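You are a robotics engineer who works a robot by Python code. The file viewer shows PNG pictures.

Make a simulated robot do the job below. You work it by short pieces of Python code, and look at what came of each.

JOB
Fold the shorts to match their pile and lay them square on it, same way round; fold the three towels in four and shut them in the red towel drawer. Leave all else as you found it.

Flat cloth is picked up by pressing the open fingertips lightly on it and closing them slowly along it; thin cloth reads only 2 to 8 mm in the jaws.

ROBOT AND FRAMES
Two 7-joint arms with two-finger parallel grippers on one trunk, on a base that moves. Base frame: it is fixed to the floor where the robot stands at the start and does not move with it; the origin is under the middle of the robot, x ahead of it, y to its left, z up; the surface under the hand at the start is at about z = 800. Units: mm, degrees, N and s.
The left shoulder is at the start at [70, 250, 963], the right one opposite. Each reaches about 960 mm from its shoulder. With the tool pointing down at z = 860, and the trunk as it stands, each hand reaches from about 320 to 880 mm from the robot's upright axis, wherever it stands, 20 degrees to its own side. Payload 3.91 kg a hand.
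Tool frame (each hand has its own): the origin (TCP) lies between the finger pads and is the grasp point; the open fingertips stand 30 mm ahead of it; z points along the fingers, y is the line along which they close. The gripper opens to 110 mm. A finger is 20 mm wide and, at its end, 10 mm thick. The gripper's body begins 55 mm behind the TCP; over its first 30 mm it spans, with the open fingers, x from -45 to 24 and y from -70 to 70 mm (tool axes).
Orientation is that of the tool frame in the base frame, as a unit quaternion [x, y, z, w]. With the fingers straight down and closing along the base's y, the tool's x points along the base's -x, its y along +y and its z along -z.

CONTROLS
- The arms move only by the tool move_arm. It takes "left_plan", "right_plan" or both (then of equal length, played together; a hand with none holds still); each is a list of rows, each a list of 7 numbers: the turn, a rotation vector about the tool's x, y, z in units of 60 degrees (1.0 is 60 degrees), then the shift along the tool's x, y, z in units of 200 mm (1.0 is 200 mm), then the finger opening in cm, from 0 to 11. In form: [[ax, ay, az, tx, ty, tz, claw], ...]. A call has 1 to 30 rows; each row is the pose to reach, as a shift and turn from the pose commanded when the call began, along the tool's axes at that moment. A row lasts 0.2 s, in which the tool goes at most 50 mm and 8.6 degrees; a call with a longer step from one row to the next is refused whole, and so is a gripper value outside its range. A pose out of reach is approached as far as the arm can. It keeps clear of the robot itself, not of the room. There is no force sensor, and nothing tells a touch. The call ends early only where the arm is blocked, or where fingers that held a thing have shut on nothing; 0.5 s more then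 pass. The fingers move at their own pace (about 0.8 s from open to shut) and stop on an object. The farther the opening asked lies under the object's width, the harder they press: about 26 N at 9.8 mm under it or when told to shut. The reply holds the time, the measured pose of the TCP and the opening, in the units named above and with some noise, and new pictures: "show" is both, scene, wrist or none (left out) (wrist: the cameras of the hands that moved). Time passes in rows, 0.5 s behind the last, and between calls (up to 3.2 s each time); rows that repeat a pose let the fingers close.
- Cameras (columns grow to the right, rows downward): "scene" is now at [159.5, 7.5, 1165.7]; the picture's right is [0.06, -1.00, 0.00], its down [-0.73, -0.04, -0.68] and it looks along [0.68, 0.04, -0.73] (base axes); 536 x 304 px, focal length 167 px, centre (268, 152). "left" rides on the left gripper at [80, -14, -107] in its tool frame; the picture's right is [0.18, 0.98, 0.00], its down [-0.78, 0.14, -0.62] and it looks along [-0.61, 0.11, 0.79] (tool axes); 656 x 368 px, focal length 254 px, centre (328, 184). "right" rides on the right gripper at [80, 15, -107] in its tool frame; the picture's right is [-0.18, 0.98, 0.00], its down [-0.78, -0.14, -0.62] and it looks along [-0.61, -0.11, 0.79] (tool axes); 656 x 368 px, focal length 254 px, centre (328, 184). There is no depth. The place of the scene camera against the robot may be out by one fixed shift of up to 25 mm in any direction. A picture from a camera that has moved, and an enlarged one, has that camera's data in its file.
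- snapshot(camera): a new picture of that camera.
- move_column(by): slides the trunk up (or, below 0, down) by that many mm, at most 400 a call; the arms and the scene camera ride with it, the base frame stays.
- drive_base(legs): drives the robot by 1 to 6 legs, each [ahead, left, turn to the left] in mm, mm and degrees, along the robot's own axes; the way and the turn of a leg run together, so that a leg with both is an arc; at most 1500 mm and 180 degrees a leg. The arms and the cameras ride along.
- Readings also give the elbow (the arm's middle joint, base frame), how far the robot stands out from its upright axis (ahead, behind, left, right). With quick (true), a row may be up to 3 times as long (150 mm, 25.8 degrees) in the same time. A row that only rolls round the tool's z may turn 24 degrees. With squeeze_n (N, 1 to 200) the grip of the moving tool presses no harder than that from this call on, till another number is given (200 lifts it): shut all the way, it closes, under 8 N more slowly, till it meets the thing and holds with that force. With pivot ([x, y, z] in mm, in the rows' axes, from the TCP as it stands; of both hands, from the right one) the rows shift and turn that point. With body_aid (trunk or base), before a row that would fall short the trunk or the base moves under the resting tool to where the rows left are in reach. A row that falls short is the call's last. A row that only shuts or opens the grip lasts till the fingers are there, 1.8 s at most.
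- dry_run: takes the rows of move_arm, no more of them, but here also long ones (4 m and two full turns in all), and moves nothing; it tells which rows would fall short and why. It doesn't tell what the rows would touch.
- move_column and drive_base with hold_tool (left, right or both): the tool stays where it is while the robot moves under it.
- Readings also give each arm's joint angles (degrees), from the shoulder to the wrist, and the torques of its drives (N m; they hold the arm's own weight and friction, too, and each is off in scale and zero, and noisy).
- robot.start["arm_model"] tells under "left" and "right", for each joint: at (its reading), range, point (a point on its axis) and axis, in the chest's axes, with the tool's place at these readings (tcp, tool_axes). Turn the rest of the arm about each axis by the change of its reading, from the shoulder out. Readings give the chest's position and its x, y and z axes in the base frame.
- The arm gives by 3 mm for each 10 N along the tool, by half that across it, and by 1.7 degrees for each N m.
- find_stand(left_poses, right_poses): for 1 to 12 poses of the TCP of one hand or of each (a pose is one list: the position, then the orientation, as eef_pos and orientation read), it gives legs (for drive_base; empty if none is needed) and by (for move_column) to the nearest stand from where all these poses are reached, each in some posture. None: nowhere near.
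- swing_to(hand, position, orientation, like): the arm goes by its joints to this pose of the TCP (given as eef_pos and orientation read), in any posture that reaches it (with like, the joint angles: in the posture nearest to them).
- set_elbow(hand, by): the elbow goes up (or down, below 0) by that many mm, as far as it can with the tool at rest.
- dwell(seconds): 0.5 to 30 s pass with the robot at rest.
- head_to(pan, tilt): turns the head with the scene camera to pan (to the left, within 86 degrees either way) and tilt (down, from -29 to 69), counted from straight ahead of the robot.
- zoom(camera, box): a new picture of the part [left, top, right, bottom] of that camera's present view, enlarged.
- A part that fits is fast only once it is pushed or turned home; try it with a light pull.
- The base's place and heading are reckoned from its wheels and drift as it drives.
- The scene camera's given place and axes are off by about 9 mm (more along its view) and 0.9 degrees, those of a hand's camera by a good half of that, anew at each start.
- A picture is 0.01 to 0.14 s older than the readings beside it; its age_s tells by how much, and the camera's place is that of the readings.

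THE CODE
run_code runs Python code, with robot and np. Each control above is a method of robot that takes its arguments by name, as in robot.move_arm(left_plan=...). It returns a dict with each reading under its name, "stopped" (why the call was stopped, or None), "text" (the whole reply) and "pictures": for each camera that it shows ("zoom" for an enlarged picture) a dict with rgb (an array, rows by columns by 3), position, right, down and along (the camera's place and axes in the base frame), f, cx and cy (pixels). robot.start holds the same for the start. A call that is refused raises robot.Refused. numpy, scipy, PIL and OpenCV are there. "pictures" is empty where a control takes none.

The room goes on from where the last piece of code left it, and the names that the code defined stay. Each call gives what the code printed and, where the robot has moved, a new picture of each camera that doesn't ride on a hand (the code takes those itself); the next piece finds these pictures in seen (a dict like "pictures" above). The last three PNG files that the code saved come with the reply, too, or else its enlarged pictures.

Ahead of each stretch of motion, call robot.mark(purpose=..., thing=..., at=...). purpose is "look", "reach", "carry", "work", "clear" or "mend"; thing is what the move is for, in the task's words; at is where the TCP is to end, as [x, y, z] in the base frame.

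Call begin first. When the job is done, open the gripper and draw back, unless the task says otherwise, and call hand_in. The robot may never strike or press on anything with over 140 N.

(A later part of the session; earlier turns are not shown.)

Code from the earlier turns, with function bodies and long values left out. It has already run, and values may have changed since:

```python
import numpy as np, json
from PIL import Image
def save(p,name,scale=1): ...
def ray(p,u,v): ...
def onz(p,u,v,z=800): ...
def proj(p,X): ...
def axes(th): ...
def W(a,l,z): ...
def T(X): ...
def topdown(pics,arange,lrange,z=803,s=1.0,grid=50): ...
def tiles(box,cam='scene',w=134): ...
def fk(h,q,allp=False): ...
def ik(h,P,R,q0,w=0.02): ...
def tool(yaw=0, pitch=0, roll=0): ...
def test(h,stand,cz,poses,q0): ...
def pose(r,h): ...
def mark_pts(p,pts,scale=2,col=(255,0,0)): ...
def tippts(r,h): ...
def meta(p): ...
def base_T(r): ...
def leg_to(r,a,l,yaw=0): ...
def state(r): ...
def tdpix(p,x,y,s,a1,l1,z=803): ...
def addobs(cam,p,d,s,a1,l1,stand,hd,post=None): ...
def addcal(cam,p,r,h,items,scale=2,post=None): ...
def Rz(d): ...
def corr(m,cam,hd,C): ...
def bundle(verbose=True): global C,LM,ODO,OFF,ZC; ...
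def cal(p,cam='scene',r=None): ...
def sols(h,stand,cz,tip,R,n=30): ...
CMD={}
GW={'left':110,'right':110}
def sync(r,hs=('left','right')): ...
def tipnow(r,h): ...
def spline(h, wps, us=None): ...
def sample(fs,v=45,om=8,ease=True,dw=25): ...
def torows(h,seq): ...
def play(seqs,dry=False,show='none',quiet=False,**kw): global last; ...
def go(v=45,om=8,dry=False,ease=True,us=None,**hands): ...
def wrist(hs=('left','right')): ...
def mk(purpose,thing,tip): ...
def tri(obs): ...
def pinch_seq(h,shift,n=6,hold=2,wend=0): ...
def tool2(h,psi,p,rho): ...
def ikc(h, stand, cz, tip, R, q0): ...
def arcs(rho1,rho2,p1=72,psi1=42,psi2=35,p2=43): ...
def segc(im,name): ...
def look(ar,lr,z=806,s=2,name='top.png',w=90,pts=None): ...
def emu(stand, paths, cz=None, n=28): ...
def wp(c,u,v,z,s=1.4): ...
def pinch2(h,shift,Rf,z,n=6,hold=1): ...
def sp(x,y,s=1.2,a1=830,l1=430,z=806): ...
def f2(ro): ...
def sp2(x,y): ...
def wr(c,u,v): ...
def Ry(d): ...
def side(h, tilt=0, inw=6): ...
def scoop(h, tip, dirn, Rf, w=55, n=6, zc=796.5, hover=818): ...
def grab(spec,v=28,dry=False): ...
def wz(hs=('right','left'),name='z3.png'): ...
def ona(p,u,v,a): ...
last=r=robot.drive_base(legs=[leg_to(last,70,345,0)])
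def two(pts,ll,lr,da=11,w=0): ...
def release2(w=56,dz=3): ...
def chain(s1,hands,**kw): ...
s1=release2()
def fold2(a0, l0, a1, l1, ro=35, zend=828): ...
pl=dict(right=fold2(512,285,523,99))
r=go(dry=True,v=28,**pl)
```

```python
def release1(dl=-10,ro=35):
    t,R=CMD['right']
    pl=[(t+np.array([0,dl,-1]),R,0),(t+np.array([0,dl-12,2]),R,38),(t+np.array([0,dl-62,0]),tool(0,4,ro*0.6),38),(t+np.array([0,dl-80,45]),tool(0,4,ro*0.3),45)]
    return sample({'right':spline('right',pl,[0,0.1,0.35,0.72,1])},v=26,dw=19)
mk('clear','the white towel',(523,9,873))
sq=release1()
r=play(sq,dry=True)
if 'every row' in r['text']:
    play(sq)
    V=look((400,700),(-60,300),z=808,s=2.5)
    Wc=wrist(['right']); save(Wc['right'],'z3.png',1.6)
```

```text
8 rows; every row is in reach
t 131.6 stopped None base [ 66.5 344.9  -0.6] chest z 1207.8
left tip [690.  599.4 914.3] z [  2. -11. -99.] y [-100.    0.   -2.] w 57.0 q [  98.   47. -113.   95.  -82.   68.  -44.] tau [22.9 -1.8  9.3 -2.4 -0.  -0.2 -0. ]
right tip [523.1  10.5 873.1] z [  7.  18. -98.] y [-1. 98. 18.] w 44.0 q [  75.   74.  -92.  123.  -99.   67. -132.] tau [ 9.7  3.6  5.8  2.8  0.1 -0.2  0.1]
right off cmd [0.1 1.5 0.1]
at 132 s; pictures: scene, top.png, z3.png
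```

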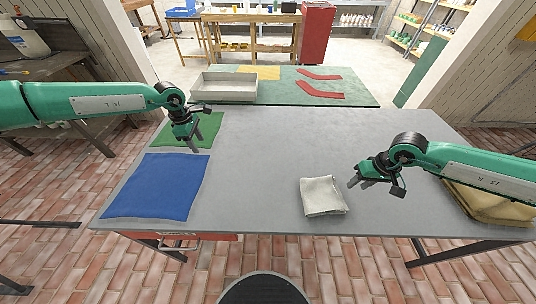

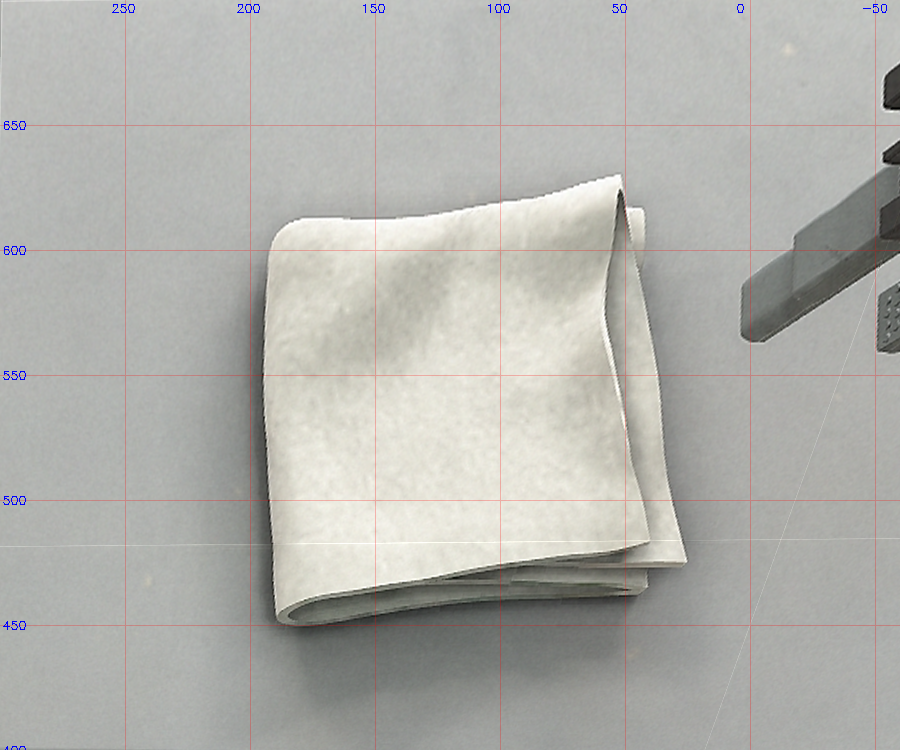

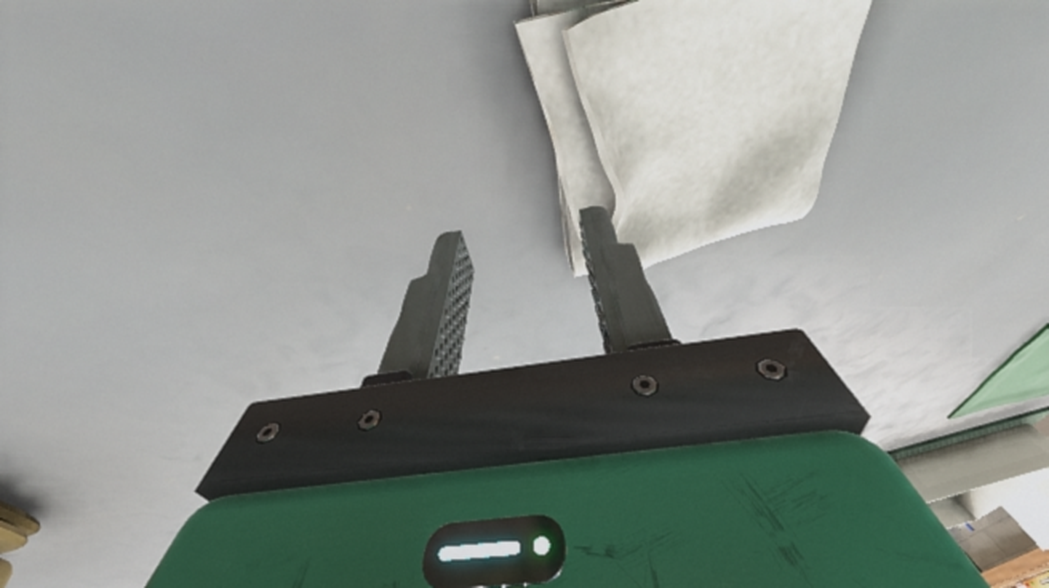

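```python
stand=(100,640); b=base_T(last); d=np.array([b[0]-stand[0],b[1]-stand[1],0])
mk('reach','the green towel',(797,624,797))
pl=dict(left=[(np.array([806,876,885])+d,side('left',1),55)],right=[(np.array([796,624,885])+d,side('right',1),55)])
r=go(dry=True,**pl)
if 'every row' in r['text']:
    go(**pl)
    last=r=robot.drive_base(legs=[leg_to(last,*stand,0)]); state(r); sync(r)
    Wc=wrist()
    Image.fromarray(np.hstack([topdown(Wc['left'],(700,900),(790,990),z=802,s=3,grid=20),topdown(Wc['right'],(700,900),(510,710),z=802,s=3,grid=20)])).save('top2.png')
    V=look((380,900),(0,950),z=803,s=1.3,w=134)
```

```text
13 rows; every row is in reach
t 135.4 stopped None base [ 66.5 344.9  -0.6] chest z 1208.6
left tip [772.9 582.6 885.4] z [  2. -11. -99.] y [-100.    0.   -2.] w 57.0 q [  93.   36. -111.   76.  -78.   67.  -53.] tau [26.5 -0.8  8.8 -3.  -0.  -0.2  0. ]
right tip [763.1 330.  885.2] z [  2.  10. -99.] y [100.  -0.   2.] w 53.0 q [ 79.  13. -88.  68. -97.  81. -36.] tau [21.1  0.1  6.2  2.6  0.1 -0.2  0.1]
left off cmd [0.4 1.7 0.4]
right off cmd [0.6 1.1 0.2]
t 137.8 stopped None base [101.7 633.4  -0.1] chest z 1208.7
left tip [804.3 877.1 884.9] z [  2. -11. -99.] y [-100.   -0.   -2.] w 57.0 q [  93.   36. -111.   76.  -78.   67.  -53.] tau [26.2 -1.   8.9 -2.6  0.  -0.2  0. ]
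right tip [795.9 624.6 884.9] z [   1.   10. -100.] y [100.   0.   2.] w 53.0 q [ 79.  13. -88.  68. -97.  81. -36.] tau [21.1 -0.   6.   2.2  0.1 -0.2  0.1]
at 138 s; pictures: scene, top2.png, top.png
```

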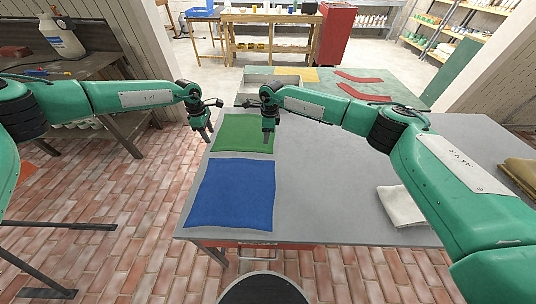

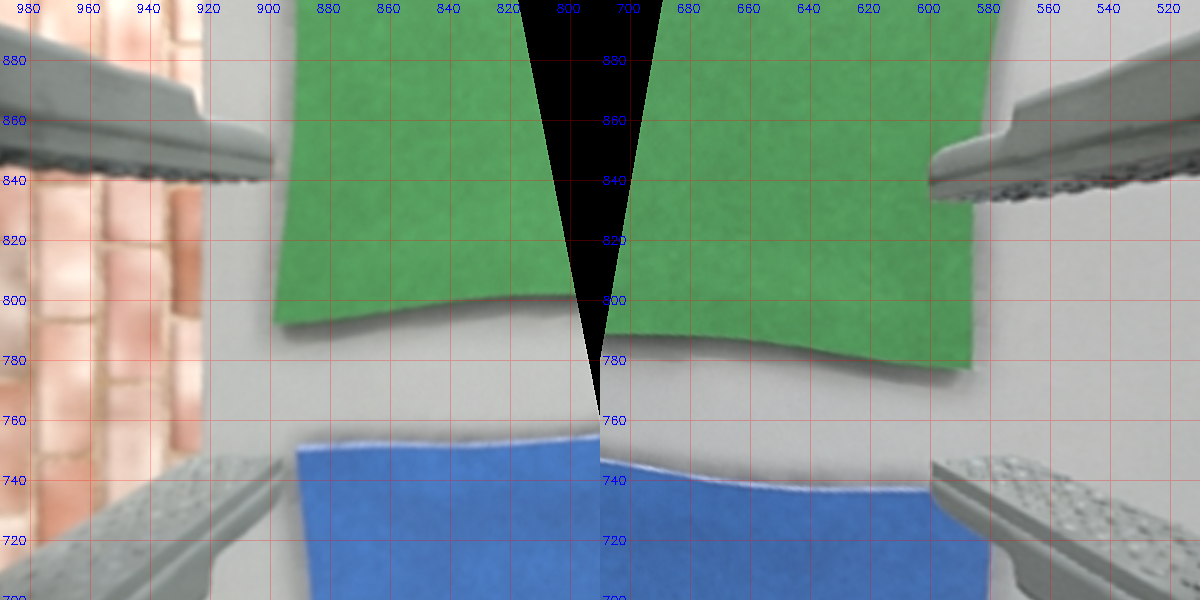

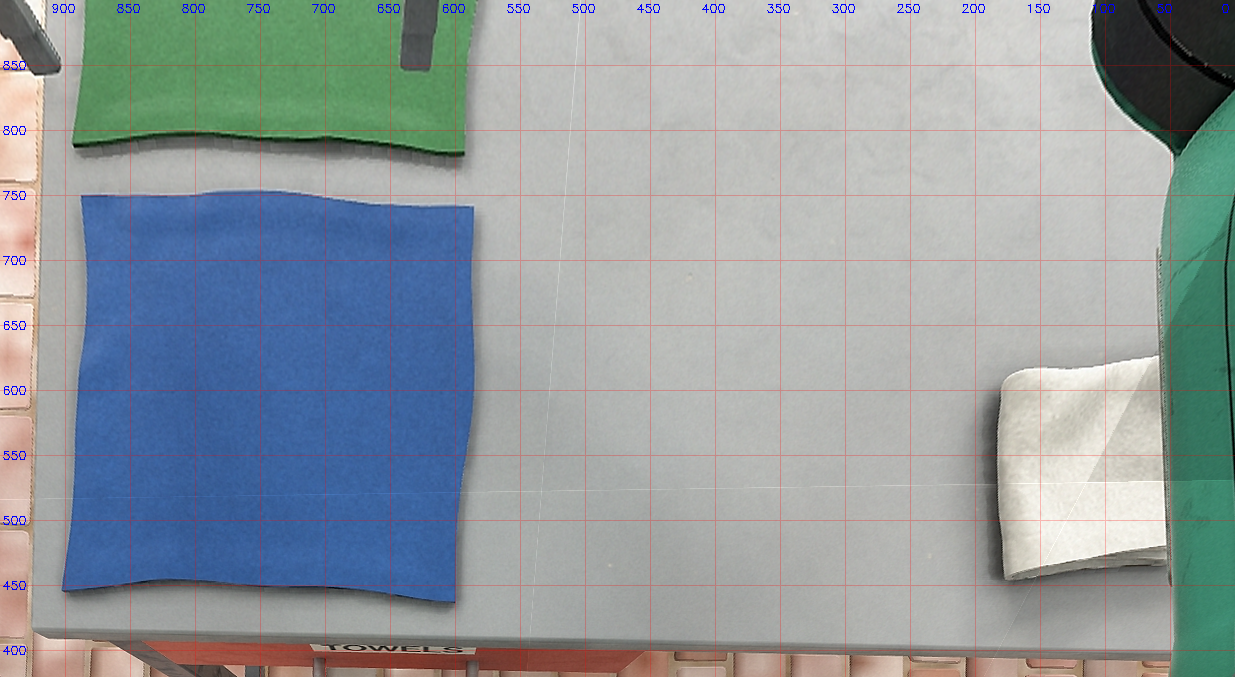

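```python
mk('reach','the green towel',(799,611,797))
grab({'left':scoop('left',(814,872),(1,0,0),lambda u:side('left',1+1.5*u*u)),'right':scoop('right',(799,611),(1,0,0),lambda u:side('right',1+1.5*u*u))})
wz()
```

```text
12 rows; every row is in reach
t 140.8 stopped None base [101.8 633.3  -0.1] chest z 1208.6
left tip [837.5 871.1 801. ] z [  5. -11. -99.] y [-100.   -0.   -5.] w 13.4 q [  84.   29. -110.   62.  -80.   62.  -59.] tau [22.8  1.   5.  -3.1 -0.4 -0.3  0. ]
right tip [823.3 611.  800.7] z [  5.  11. -99.] y [100.   0.   5.] w 5.1 q [  74.   10.  -90.   56. -100.   72.  -43.] tau [17.4  1.4  3.8  1.  -0.5 -0.2  0. ]
left off cmd [-1.  -0.9  4.5]
right off cmd [-0.2  0.   4.2]
at 141 s; pictures: scene, z3.png
```

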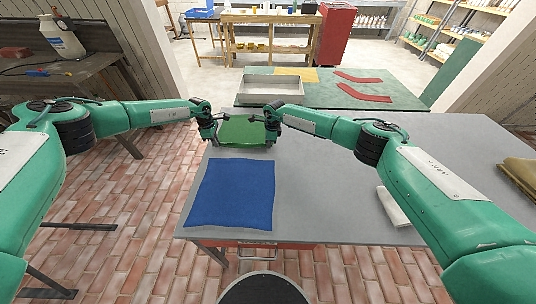

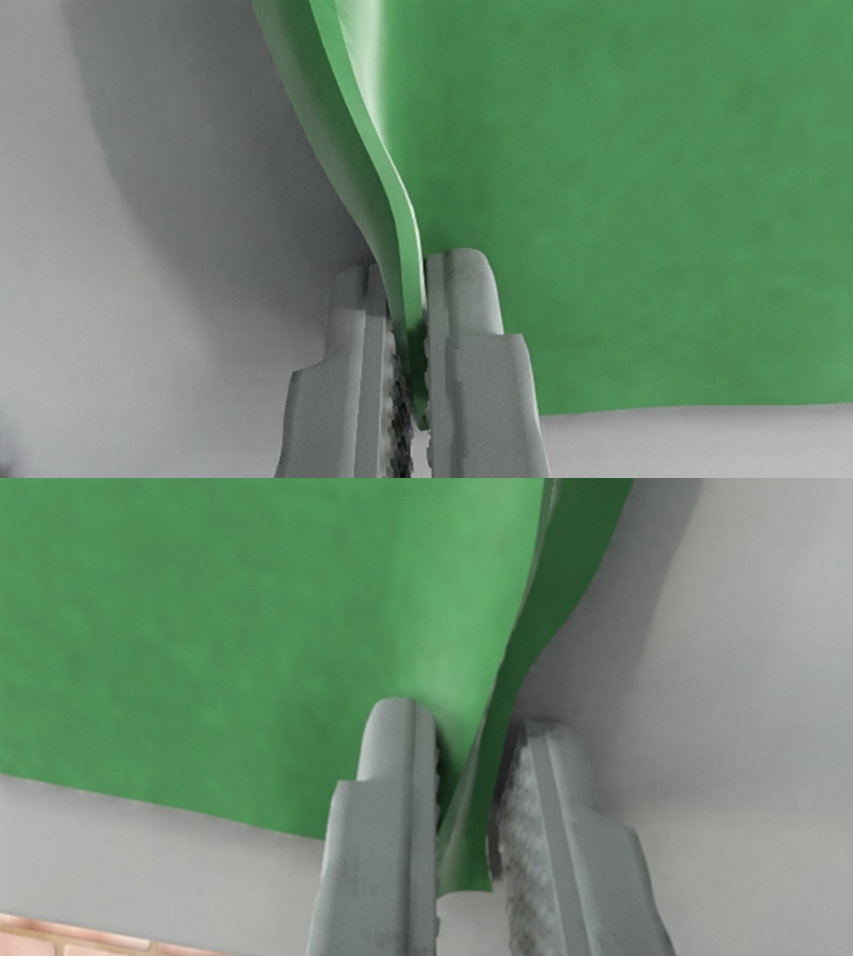

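```python
r=robot.snapshot(camera='left'); print({k:r[k] for k in r if 'width' in k or k=='t'})
wz()
```

```text
{}
at 141 s; pictures: z3.png
```

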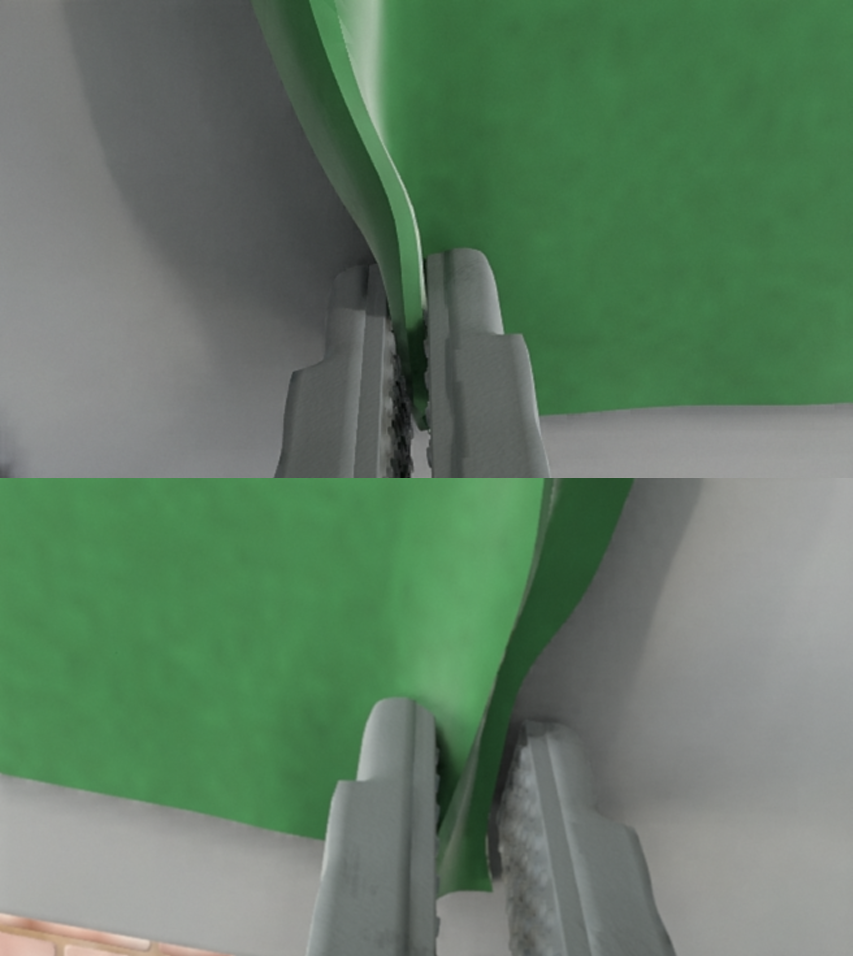

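```python
mk('carry','the green towel',(845,610,900))
pl=dict(left=[((842,872,825),side('left',2),0),((858,873,900),side('left',3),0)],right=[((828,611,825),side('right',2),0),((845,610,900),side('right',3),0)])
go(v=30,**pl)
wz()
b=robot.zoom(camera='scene',box=[185,90,305,160])['pictures']['zoom']; save(b,'z1.png',2)
```

```text
t 142.3 stopped None base [101.8 633.3  -0.1] chest z 1212.7
left tip [858.1 871.8 901. ] z [  5. -11. -99.] y [-100.   -0.   -5.] w 12.8 q [  92.   30. -108.   63.  -77.   69.  -60.] tau [28.4  1.   7.3 -3.7 -0.5  0.   0.1]
right tip [845.7 609.6 901.2] z [  6.  11. -99.] y [100.   0.   6.] w 4.8 q [ 81.  10. -87.  58. -97.  79. -44.] tau [22.   1.4  5.3  1.6 -0.4  0.   0.1]
left off cmd [ 0.1 -1.2  1. ]
right off cmd [ 0.7 -0.4  1.2]
at 142 s; pictures: scene, z3.png, z1.png
```

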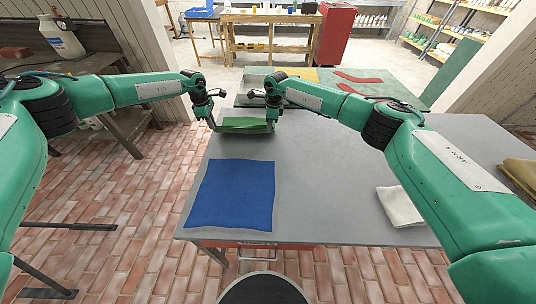

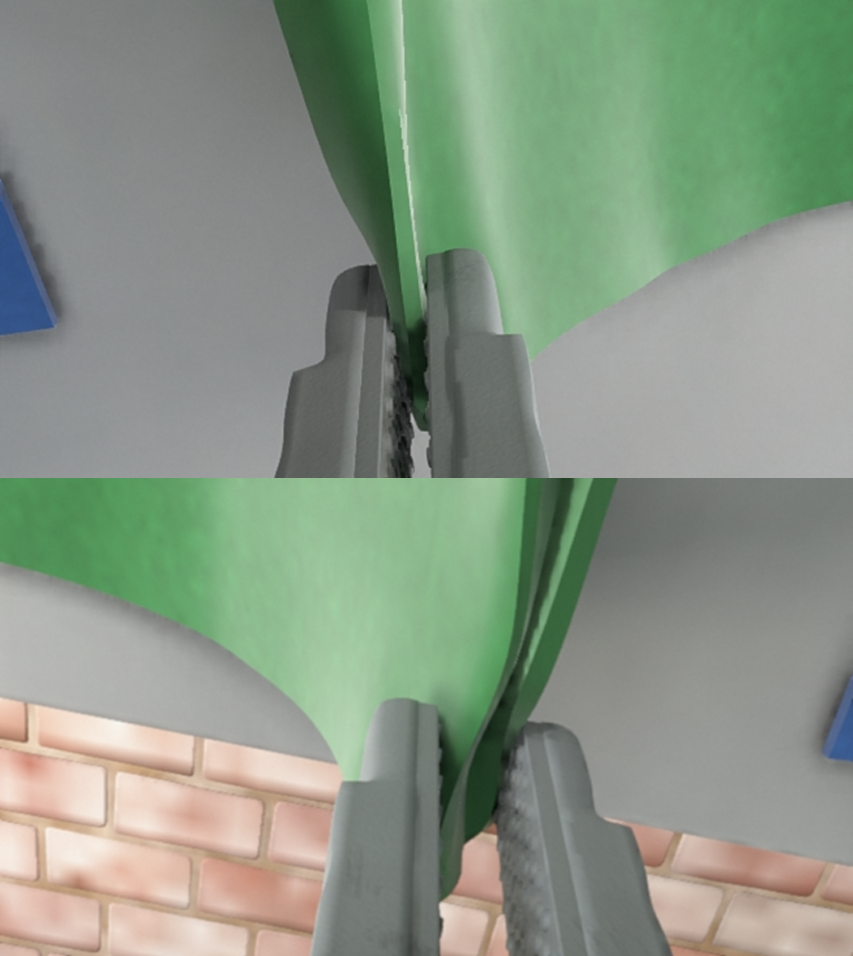

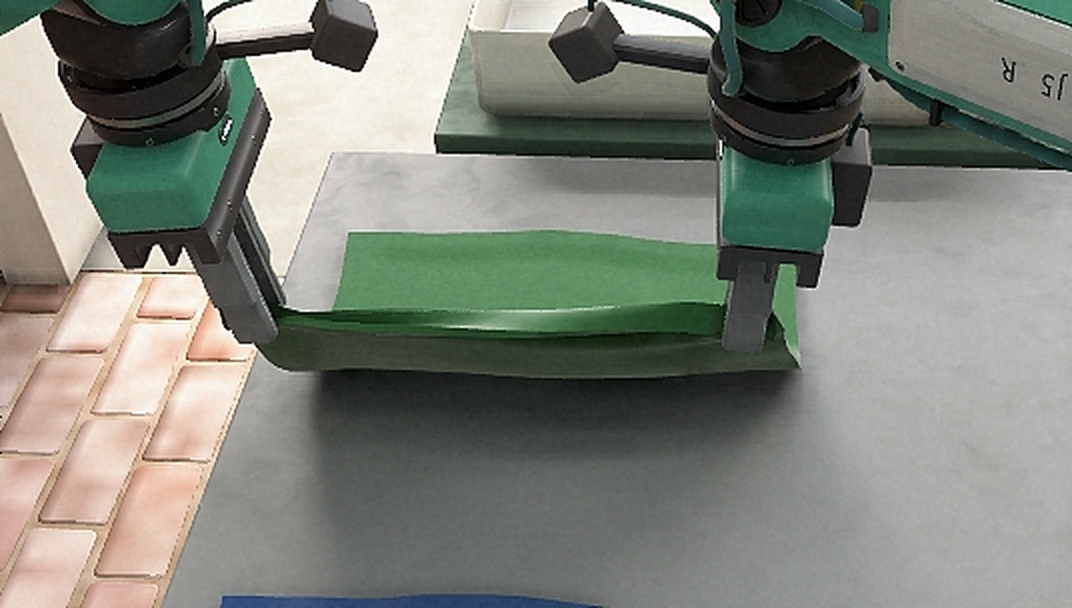

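```python
mk('carry','the green towel',(668,253,898))
da=12
p1=dict(left=[((858,872,1000),side('left',4),0),((815,835,1085),side('left',4),0),((650,600,1098),side('left',4),0),((502+da/2,516,1074),side('left',4),0)],
        right=[((846,609,1000),side('right',4),0),((803,572,1085),side('right',4),0),((638,337,1098),side('right',4),0),((502-da/2,253,1074),side('right',4),0)])
s1=sample({h:spline(h,w) for h,w in p1.items()},v=42)
sq=chain(s1,two([(510,1050,4),(560,1010,4),(675,898,6)],516,253,da),v=28)
r=play(sq,dry=True)
if 'every row' in r['text']:
    play(s1,quiet=True)
    mk('work','the green towel',(668,253,898))
    go(v=28,**two([(510,1050,4),(560,1010,4),(675,898,6)],516,253,da))
    V=look((400,800),(150,620),z=802,s=2)
```

```text
28 rows; every row is in reach
t 149.2 stopped None base [101.8 633.3  -0.1] chest z 1209.6
left tip [680.9 511.9 897.8] z [ 10. -11. -99.] y [-99.   0. -10.] w 12.8 q [  98.    1. -114.   84.  -84.   60.   -9.] tau [24.9  2.7  6.5 -3.9 -0.3  1.  -0. ]
right tip [668.6 251.4 897.3] z [ 10.  11. -99.] y [99.  0. 10.] w 4.8 q [ 74.  67. -84. 104. -97.  74. -53.] tau [12.8  6.6  6.8  0.1 -1.   0.2  0. ]
left off cmd [-0.1 -4.1 -0.2]
right off cmd [-0.4 -1.6 -0.7]
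at 149 s; pictures: scene, top.png
```

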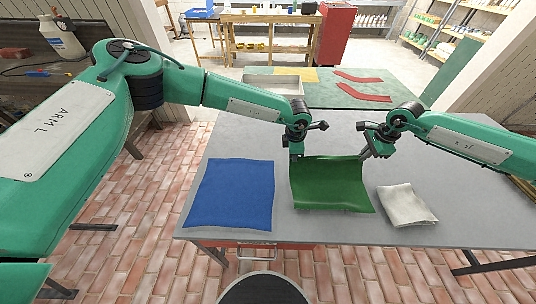

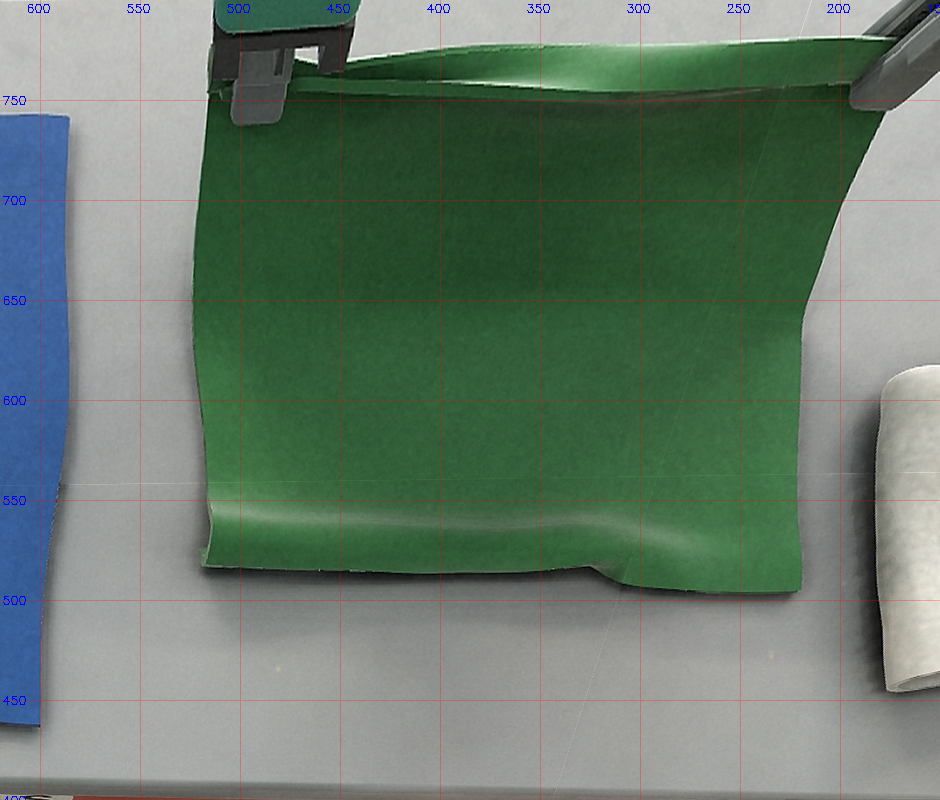

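```python
mk('mend','the green towel',(744,254,895))
go(v=25,**two([(750,895,6)],514,254,da))
V=look((400,850),(150,620),z=802,s=2)
```

```text
t 150.7 stopped None base [101.8 633.3  -0.1] chest z 1209.6
left tip [756.5 510.8 895.1] z [ 10. -10. -99.] y [-99.  -0. -10.] w 12.8 q [  94.   -2. -112.   67.  -81.   63.  -23.] tau [27.6  1.4  7.  -3.8 -0.4  0.2  0.1]
right tip [743.5 251.6 894.8] z [ 10.  11. -99.] y [99.  0. 11.] w 4.8 q [ 77.  58. -85.  90. -95.  75. -59.] tau [15.6  4.8  7.1  1.2 -0.6 -0.1  0.1]
left off cmd [ 0.5 -3.2  0.1]
right off cmd [-0.5 -2.4 -0.2]
at 151 s; pictures: scene, top.png
```

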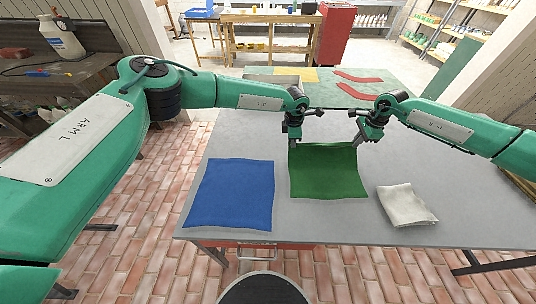

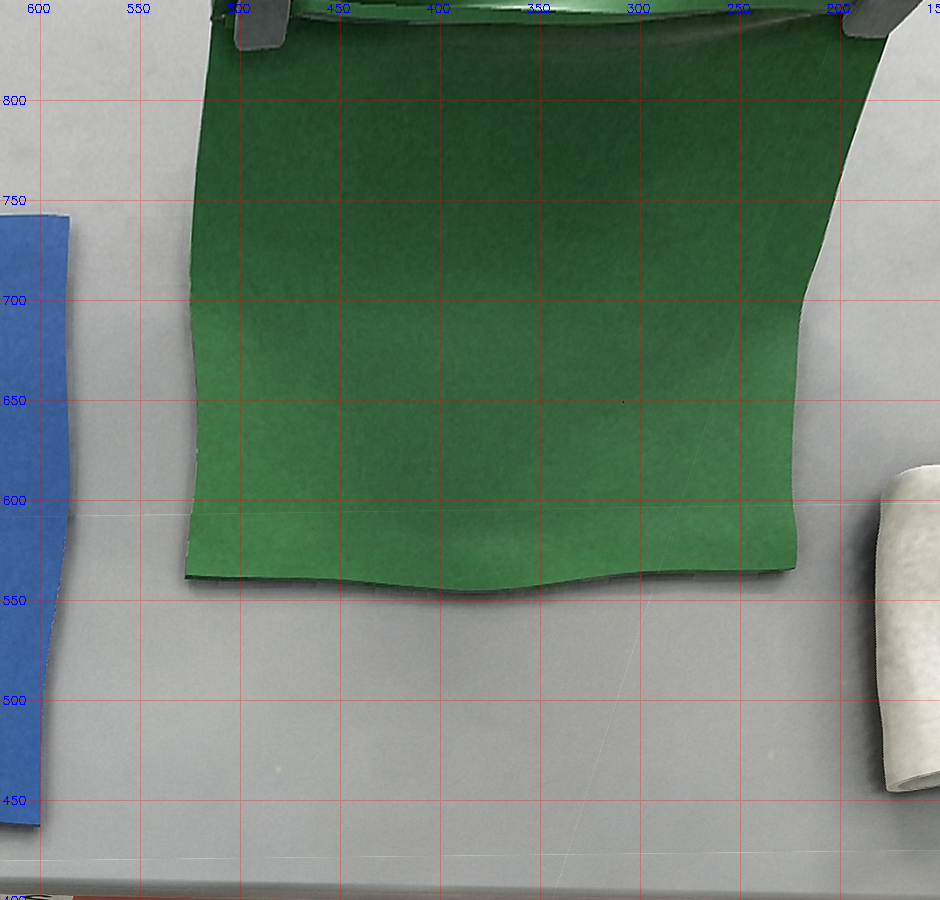

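```python
mk('work','the green towel',(598,249,817))
pl=dict(left=[((697,512,893),side('left',10),0),((637,510,858),side('left',14),0),((606,509,817),side('left',15),0)],right=[((687,252,893),side('right',10),0),((628,249,858),side('right',14),0),((598,248,817),side('right',15),0)])
r=go(dry=True,v=28,**pl)
if 'every row' in r['text']:
    go(v=28,**pl)
    mk('clear','the green towel',(568,248,875))
    play(release2(),quiet=True)
    mk('reach','the green towel',(622,500,797))
    pl=dict(left=[((620,690,915),side('left',6),55),((700,865,905),side('left',-1),55)],right=[((595,360,900),tool(-50,4,-2),58),((622,500,880),tool(0,4,-1.5),60)])
    r=go(dry=True,us=[0,0.5,1],**pl)
    if 'every row' in r['text']:
        go(us=[0,0.5,1],**pl)
        V=look((480,800),(150,620),z=805,s=2)
        Wc=wrist(['right'])
        Image.fromarray(topdown(Wc['right'],(520,760),(360,600),z=805,s=3,grid=20)).save('top2.png')
```

```text
8 rows; every row is in reach
t 152.6 stopped None base [101.8 633.3  -0.1] chest z 1208.4
left tip [606.5 505.  817.8] z [ 26. -11. -96.] y [-97.   0. -26.] w 12.8 q [  96.   -4. -123.   96. -108.   53.   19.] tau [22.2  2.   5.7 -2.1 -0.1  0.9  0.1]
right tip [598.3 246.8 817.1] z [ 25.  11. -96.] y [97.  0. 25.] w 4.8 q [  63.   76.  -89.  117. -114.   56.  -44.] tau [ 9.4  9.2  5.9  1.7 -1.   0.1  0.1]
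left off cmd [ 0.5 -4.   0.8]
right off cmd [ 0.3 -1.2  0.1]
13 rows; every row is in reach
t 158.8 stopped None base [101.8 633.3  -0.1] chest z 1209.0
left tip [699.8 863.6 904.5] z [ -2. -10. -99.] y [-100.   -0.    2.] w 56.8 q [ 105.   42. -124.   98.  -76.   61.  -41.] tau [22.6 -3.1  8.8 -3.2 -0.1 -0.2  0. ]
right tip [622.5 499.6 879.7] z [   7.   -2. -100.] y [  0. 100.  -2.] w 59.8 q [  79.   38.  -93.  112. -107.   84. -104.] tau [16.1  1.7  6.4  2.7  0.  -0.1  0.1]
left off cmd [-0.2 -1.4 -0.5]
right off cmd [ 0.5 -0.4 -0.3]
at 159 s; pictures: scene, top.png, top2.png
```

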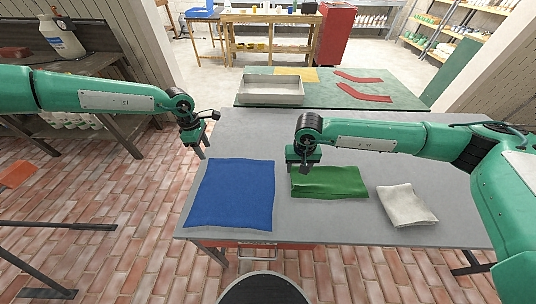

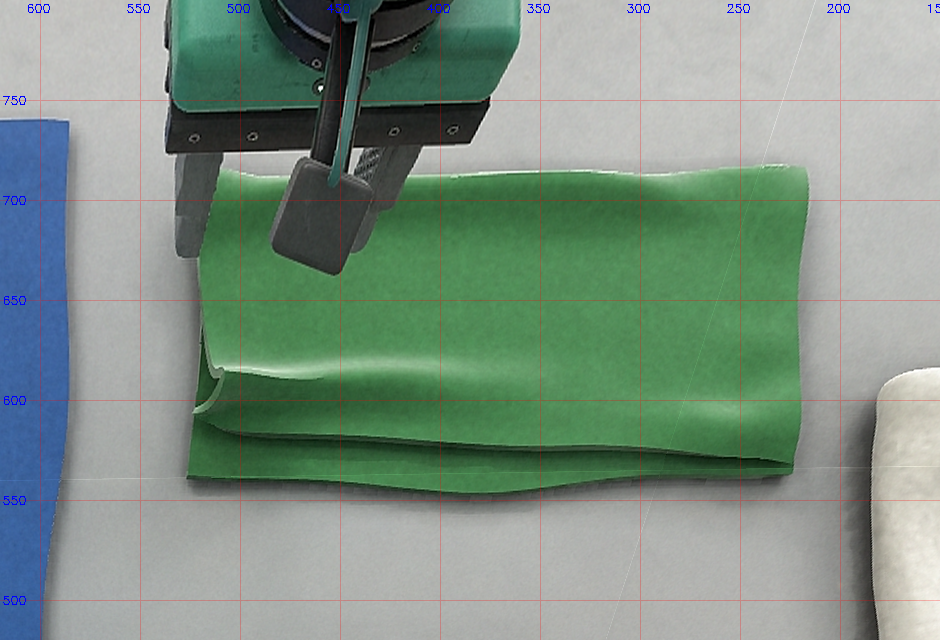

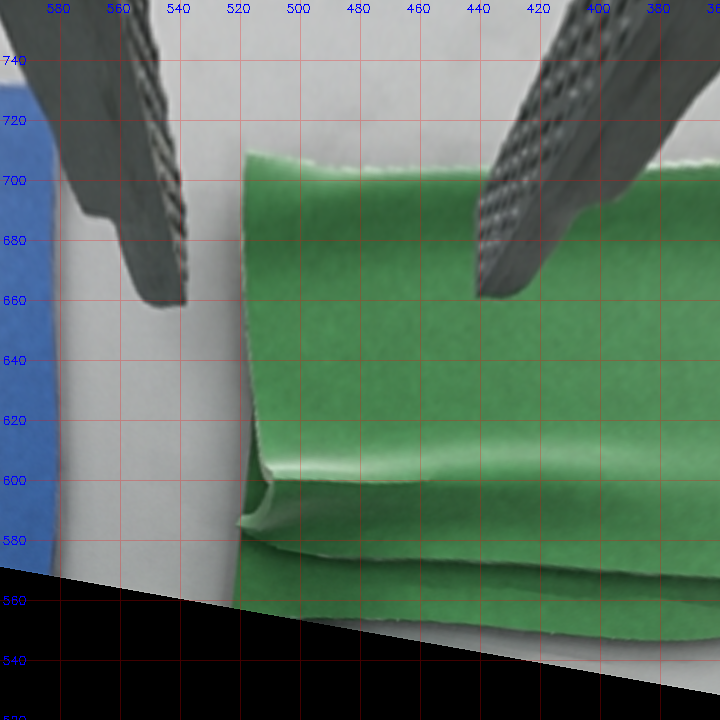

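```python
a=robot.zoom(camera='scene',box=[280,170,340,204])['pictures']['zoom']; b=robot.zoom(camera='right',box=[230,0,400,95])['pictures']['zoom']
ia=mark_pts(a,[],2); ib=mark_pts(b,[],1.63); w=max(ia.shape[1],ib.shape[1])
Image.fromarray(np.vstack([np.pad(i,((0,0),(0,w-i.shape[1]),(0,0))) for i in (ia,ib)])).save('z1.png')
Wl=wrist(['left']); save(Wl['left'],'z3.png',1.4)
```

```text
at 159 s; pictures: z1.png, z3.png
```

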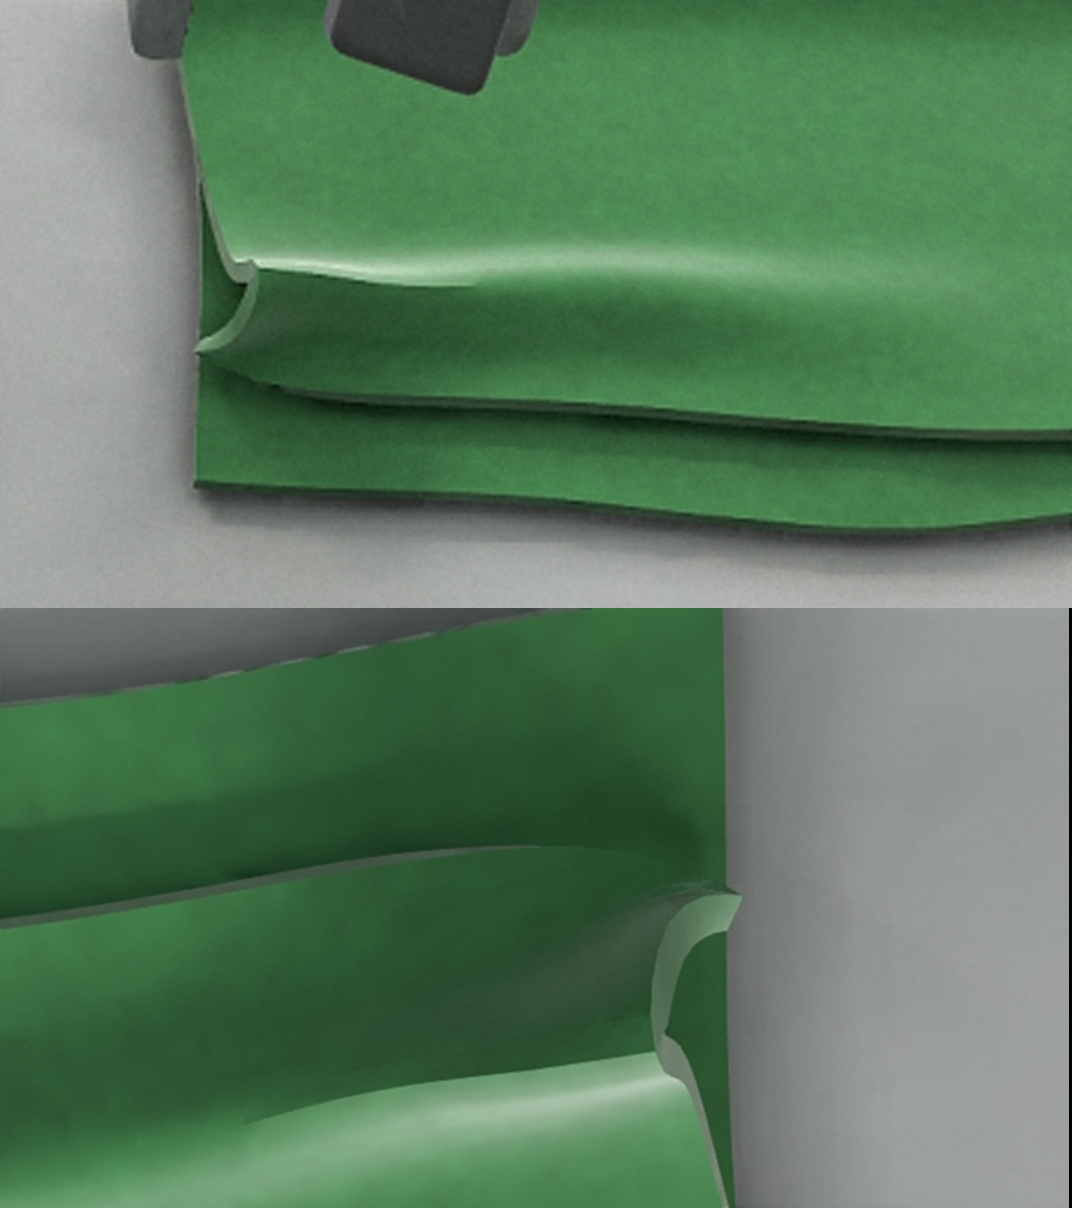

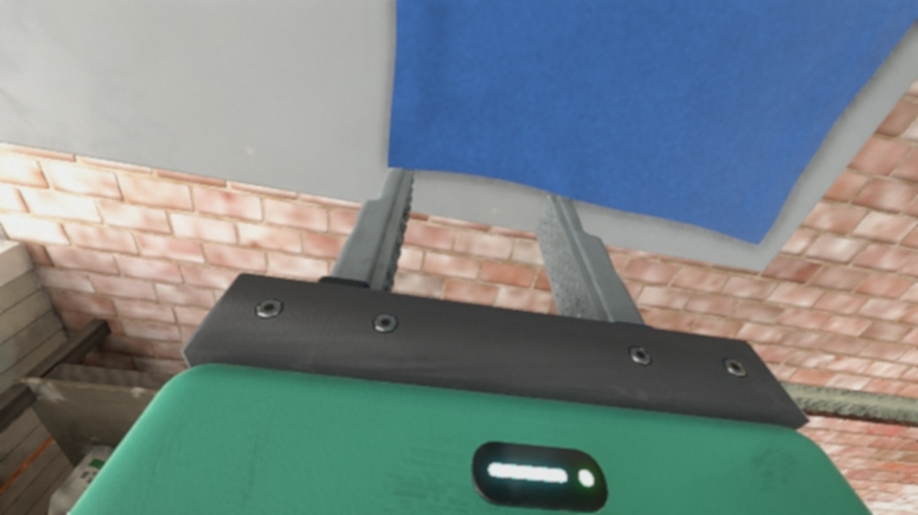

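```python
mk('reach','the green towel',(632,493,797))
r=grab({'right':scoop('right',(632,493),(0,-1,0),lambda u:tool(0,4,-1.2-2.5*u*u),w=60,hover=830,zc=797.5)})
wz(['right'],'z1.png')
if 6<r['right_gripper_width']<16:
    mk('work','the green towel',(633,275,828))
    pl=dict(right=fold2(632,467,633,275))
    r=go(dry=True,v=26,**pl)
    if 'every row' in r['text']:
        go(v=26,**pl)
        V=look((500,800),(130,490),z=808,s=2.5)
        Wc=wrist(['right']); save(Wc['right'],'z3.png',1.6)
```

```text
12 rows; every row is in reach
t 161.6 stopped None base [101.7 633.4  -0.1] chest z 1209.1
left tip [699.4 864.3 904.2] z [ -2. -10. -99.] y [-100.   -0.    2.] w 56.8 q [ 105.   42. -124.   98.  -76.   61.  -41.] tau [22.8 -2.9  8.7 -3.1 -0.  -0.2 -0. ]
right tip [633.1 468.6 803. ] z [   8.   -6. -100.] y [  0. 100.  -6.] w 10.3 q [  73.   39.  -97.  107. -114.   79. -108.] tau [11.5  3.5  2.5  0.9 -0.1  0.3  0. ]
right off cmd [1.1 2.6 5.5]
12 rows; every row is in reach
t 164.5 stopped None base [101.8 633.3  -0.1] chest z 1208.1
left tip [699.5 862.6 904.8] z [ -2. -10. -99.] y [-100.   -0.    2.] w 56.8 q [ 105.   42. -124.   98.  -76.   61.  -41.] tau [22.9 -2.5  8.7 -2.9 -0.  -0.2 -0. ]
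right tip [632.9 273.7 827.6] z [  6.  57. -82.] y [-4. 82. 57.] w 7.5 q [  62.   71.  -85.   97.  -66.   55. -172.] tau [11.1  6.9  6.1  3.   0.6 -0.3  0.1]
right off cmd [-0.1 -1.3 -0.4]
at 164 s; pictures: scene, z1.png, top.png, z3.png
```

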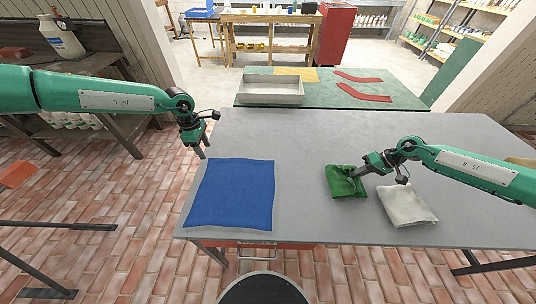

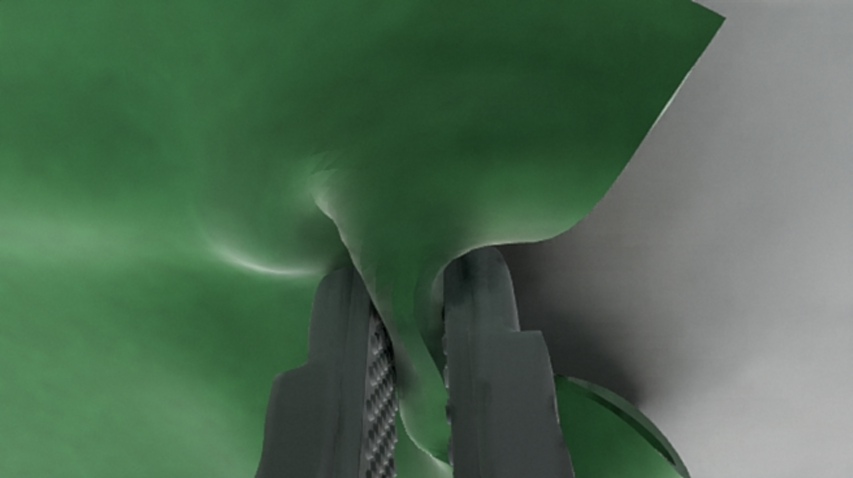

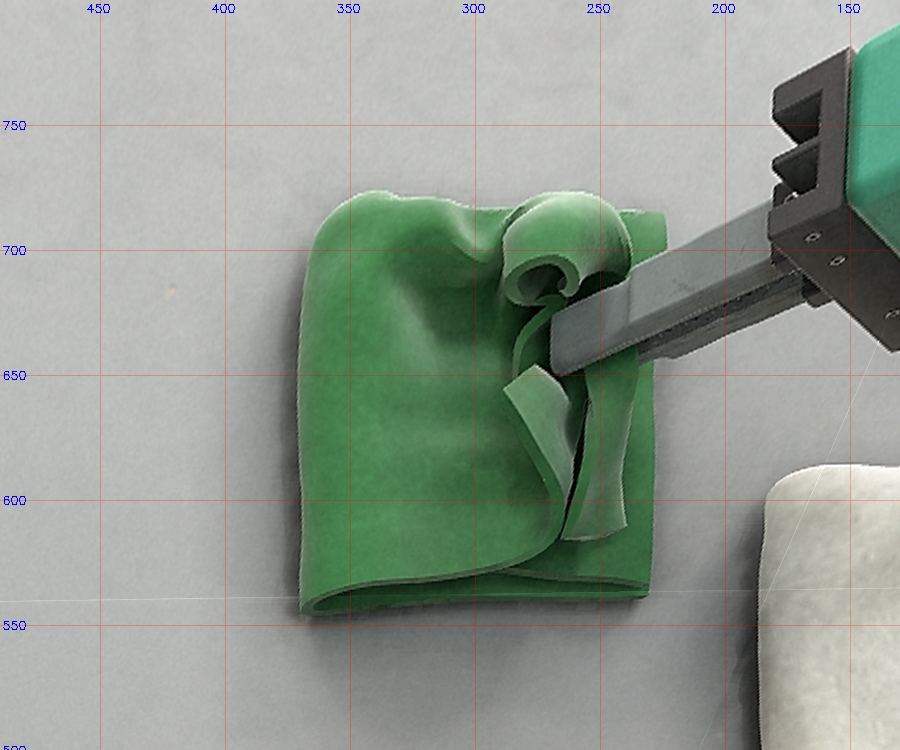

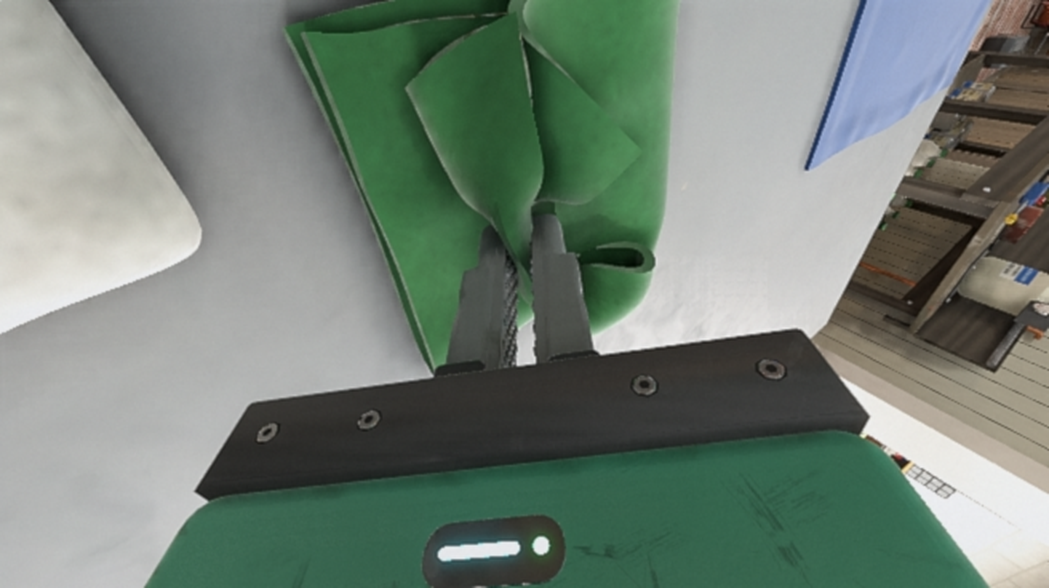

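```python
mk('clear','the green towel',(633,195,873))
sq=release1(dl=-1)
r=play(sq,dry=True)
if 'every row' in r['text']:
    play(sq)
    V=look((500,800),(130,490),z=808,s=2.5)
    Wc=wrist(['right']); save(Wc['right'],'z3.png',1.6)
```

```text
8 rows; every row is in reach
t 167.1 stopped None base [101.8 633.3  -0.1] chest z 1208.6
left tip [699.6 862.5 904.6] z [ -2. -10. -99.] y [-100.   -0.    2.] w 56.8 q [ 105.   42. -124.   98.  -76.   61.  -41.] tau [23.1 -2.2  8.5 -3.  -0.  -0.2  0. ]
right tip [633.1 193.4 872.2] z [  7.  19. -98.] y [-1. 98. 19.] w 44.9 q [  67.   75.  -80.  103.  -91.   70. -155.] tau [10.4  6.3  6.7  2.2  0.2 -0.1  0.1]
right off cmd [ 0.1 -0.6 -0.8]
at 167 s; pictures: scene, top.png, z3.png
```

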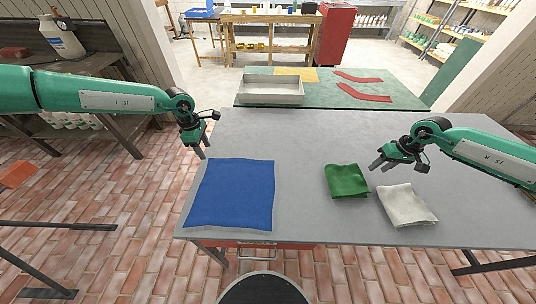

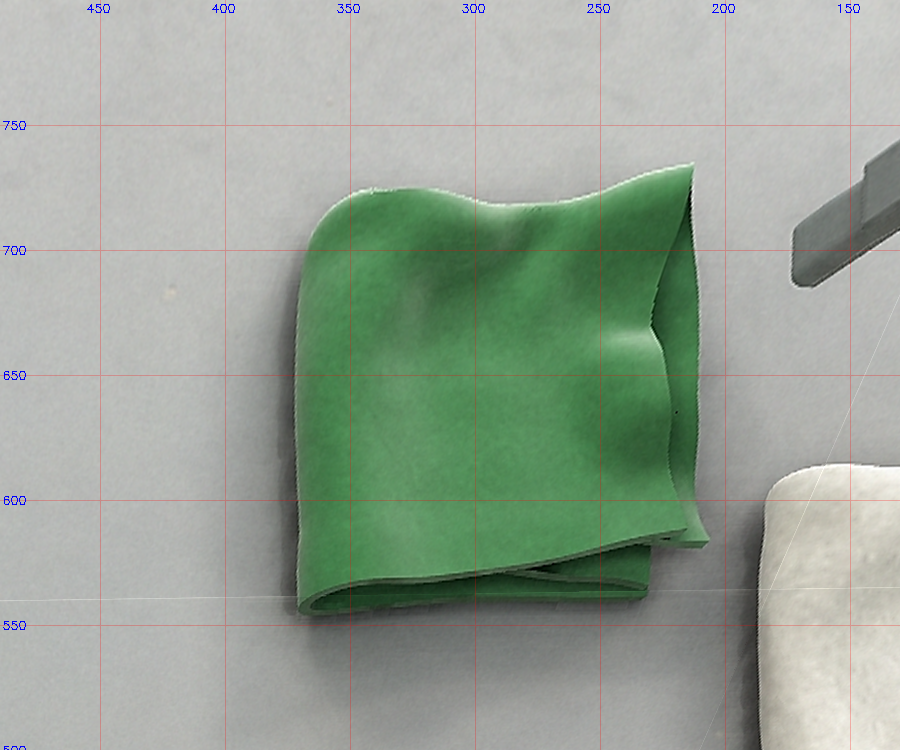

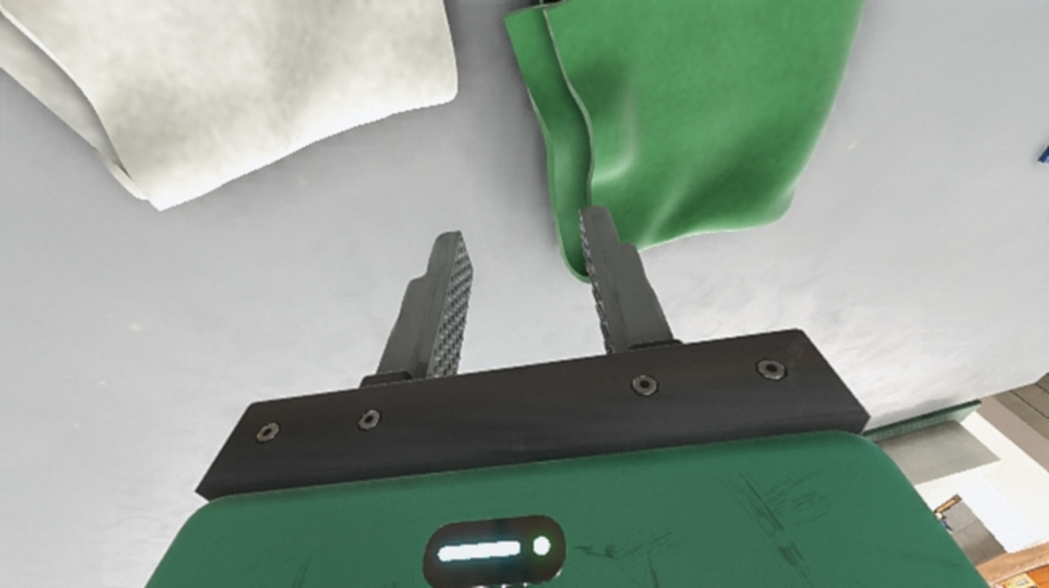

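```python
def bluefold(tl=32):
    return dict(left=[((729,865,885),side('left',-1),55),((729,865,797),None,55),((704,865,797),None,0),((650,868,882),side('left',12),0),((560,872,875),side('left',25),0),((497,876,822),side('left',tl),0),((435,876,825),side('left',tl*0.6),38),((420,876,870),side('left',8),45)],
      right=[((715,606,885),side('right',-1),55),((715,606,797),None,55),((690,606,797),None,0),((636,610,882),side('right',12),0),((546,615,875),side('right',25),0),((482,620,822),side('right',tl),0),((420,620,825),side('right',tl*0.6),38),((405,620,870),side('right',8),45)])
for st in [(101.8,633.3),(20,680),(-30,700)]: emu(st,bluefold())
H1=cal(robot.zoom(camera='scene',box=[185,225,335,285])['pictures']['zoom']); save(H1,'z1.png',2)
print(H1['rgb'].shape)
```

```text
(101.8, 633.3) rows per waypoint 3 : left hand would fall short: row 20, 21, 22, 23, 24 (row 20: joint 4 at its end (1 is at the shoulder); short by 21.0 mm and 4.0 degrees; the last pose is in reach with the trunk moved by 50.0 mm; with body_aid the robot looks for a place from which the rows are in reach)
(20, 680) rows per waypoint 3 : every row is in reach
(-30, 700) rows per waypoint 3 : every row is in reach
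(304, 536, 3)
at 167 s; pictures: scene, z1.png
```

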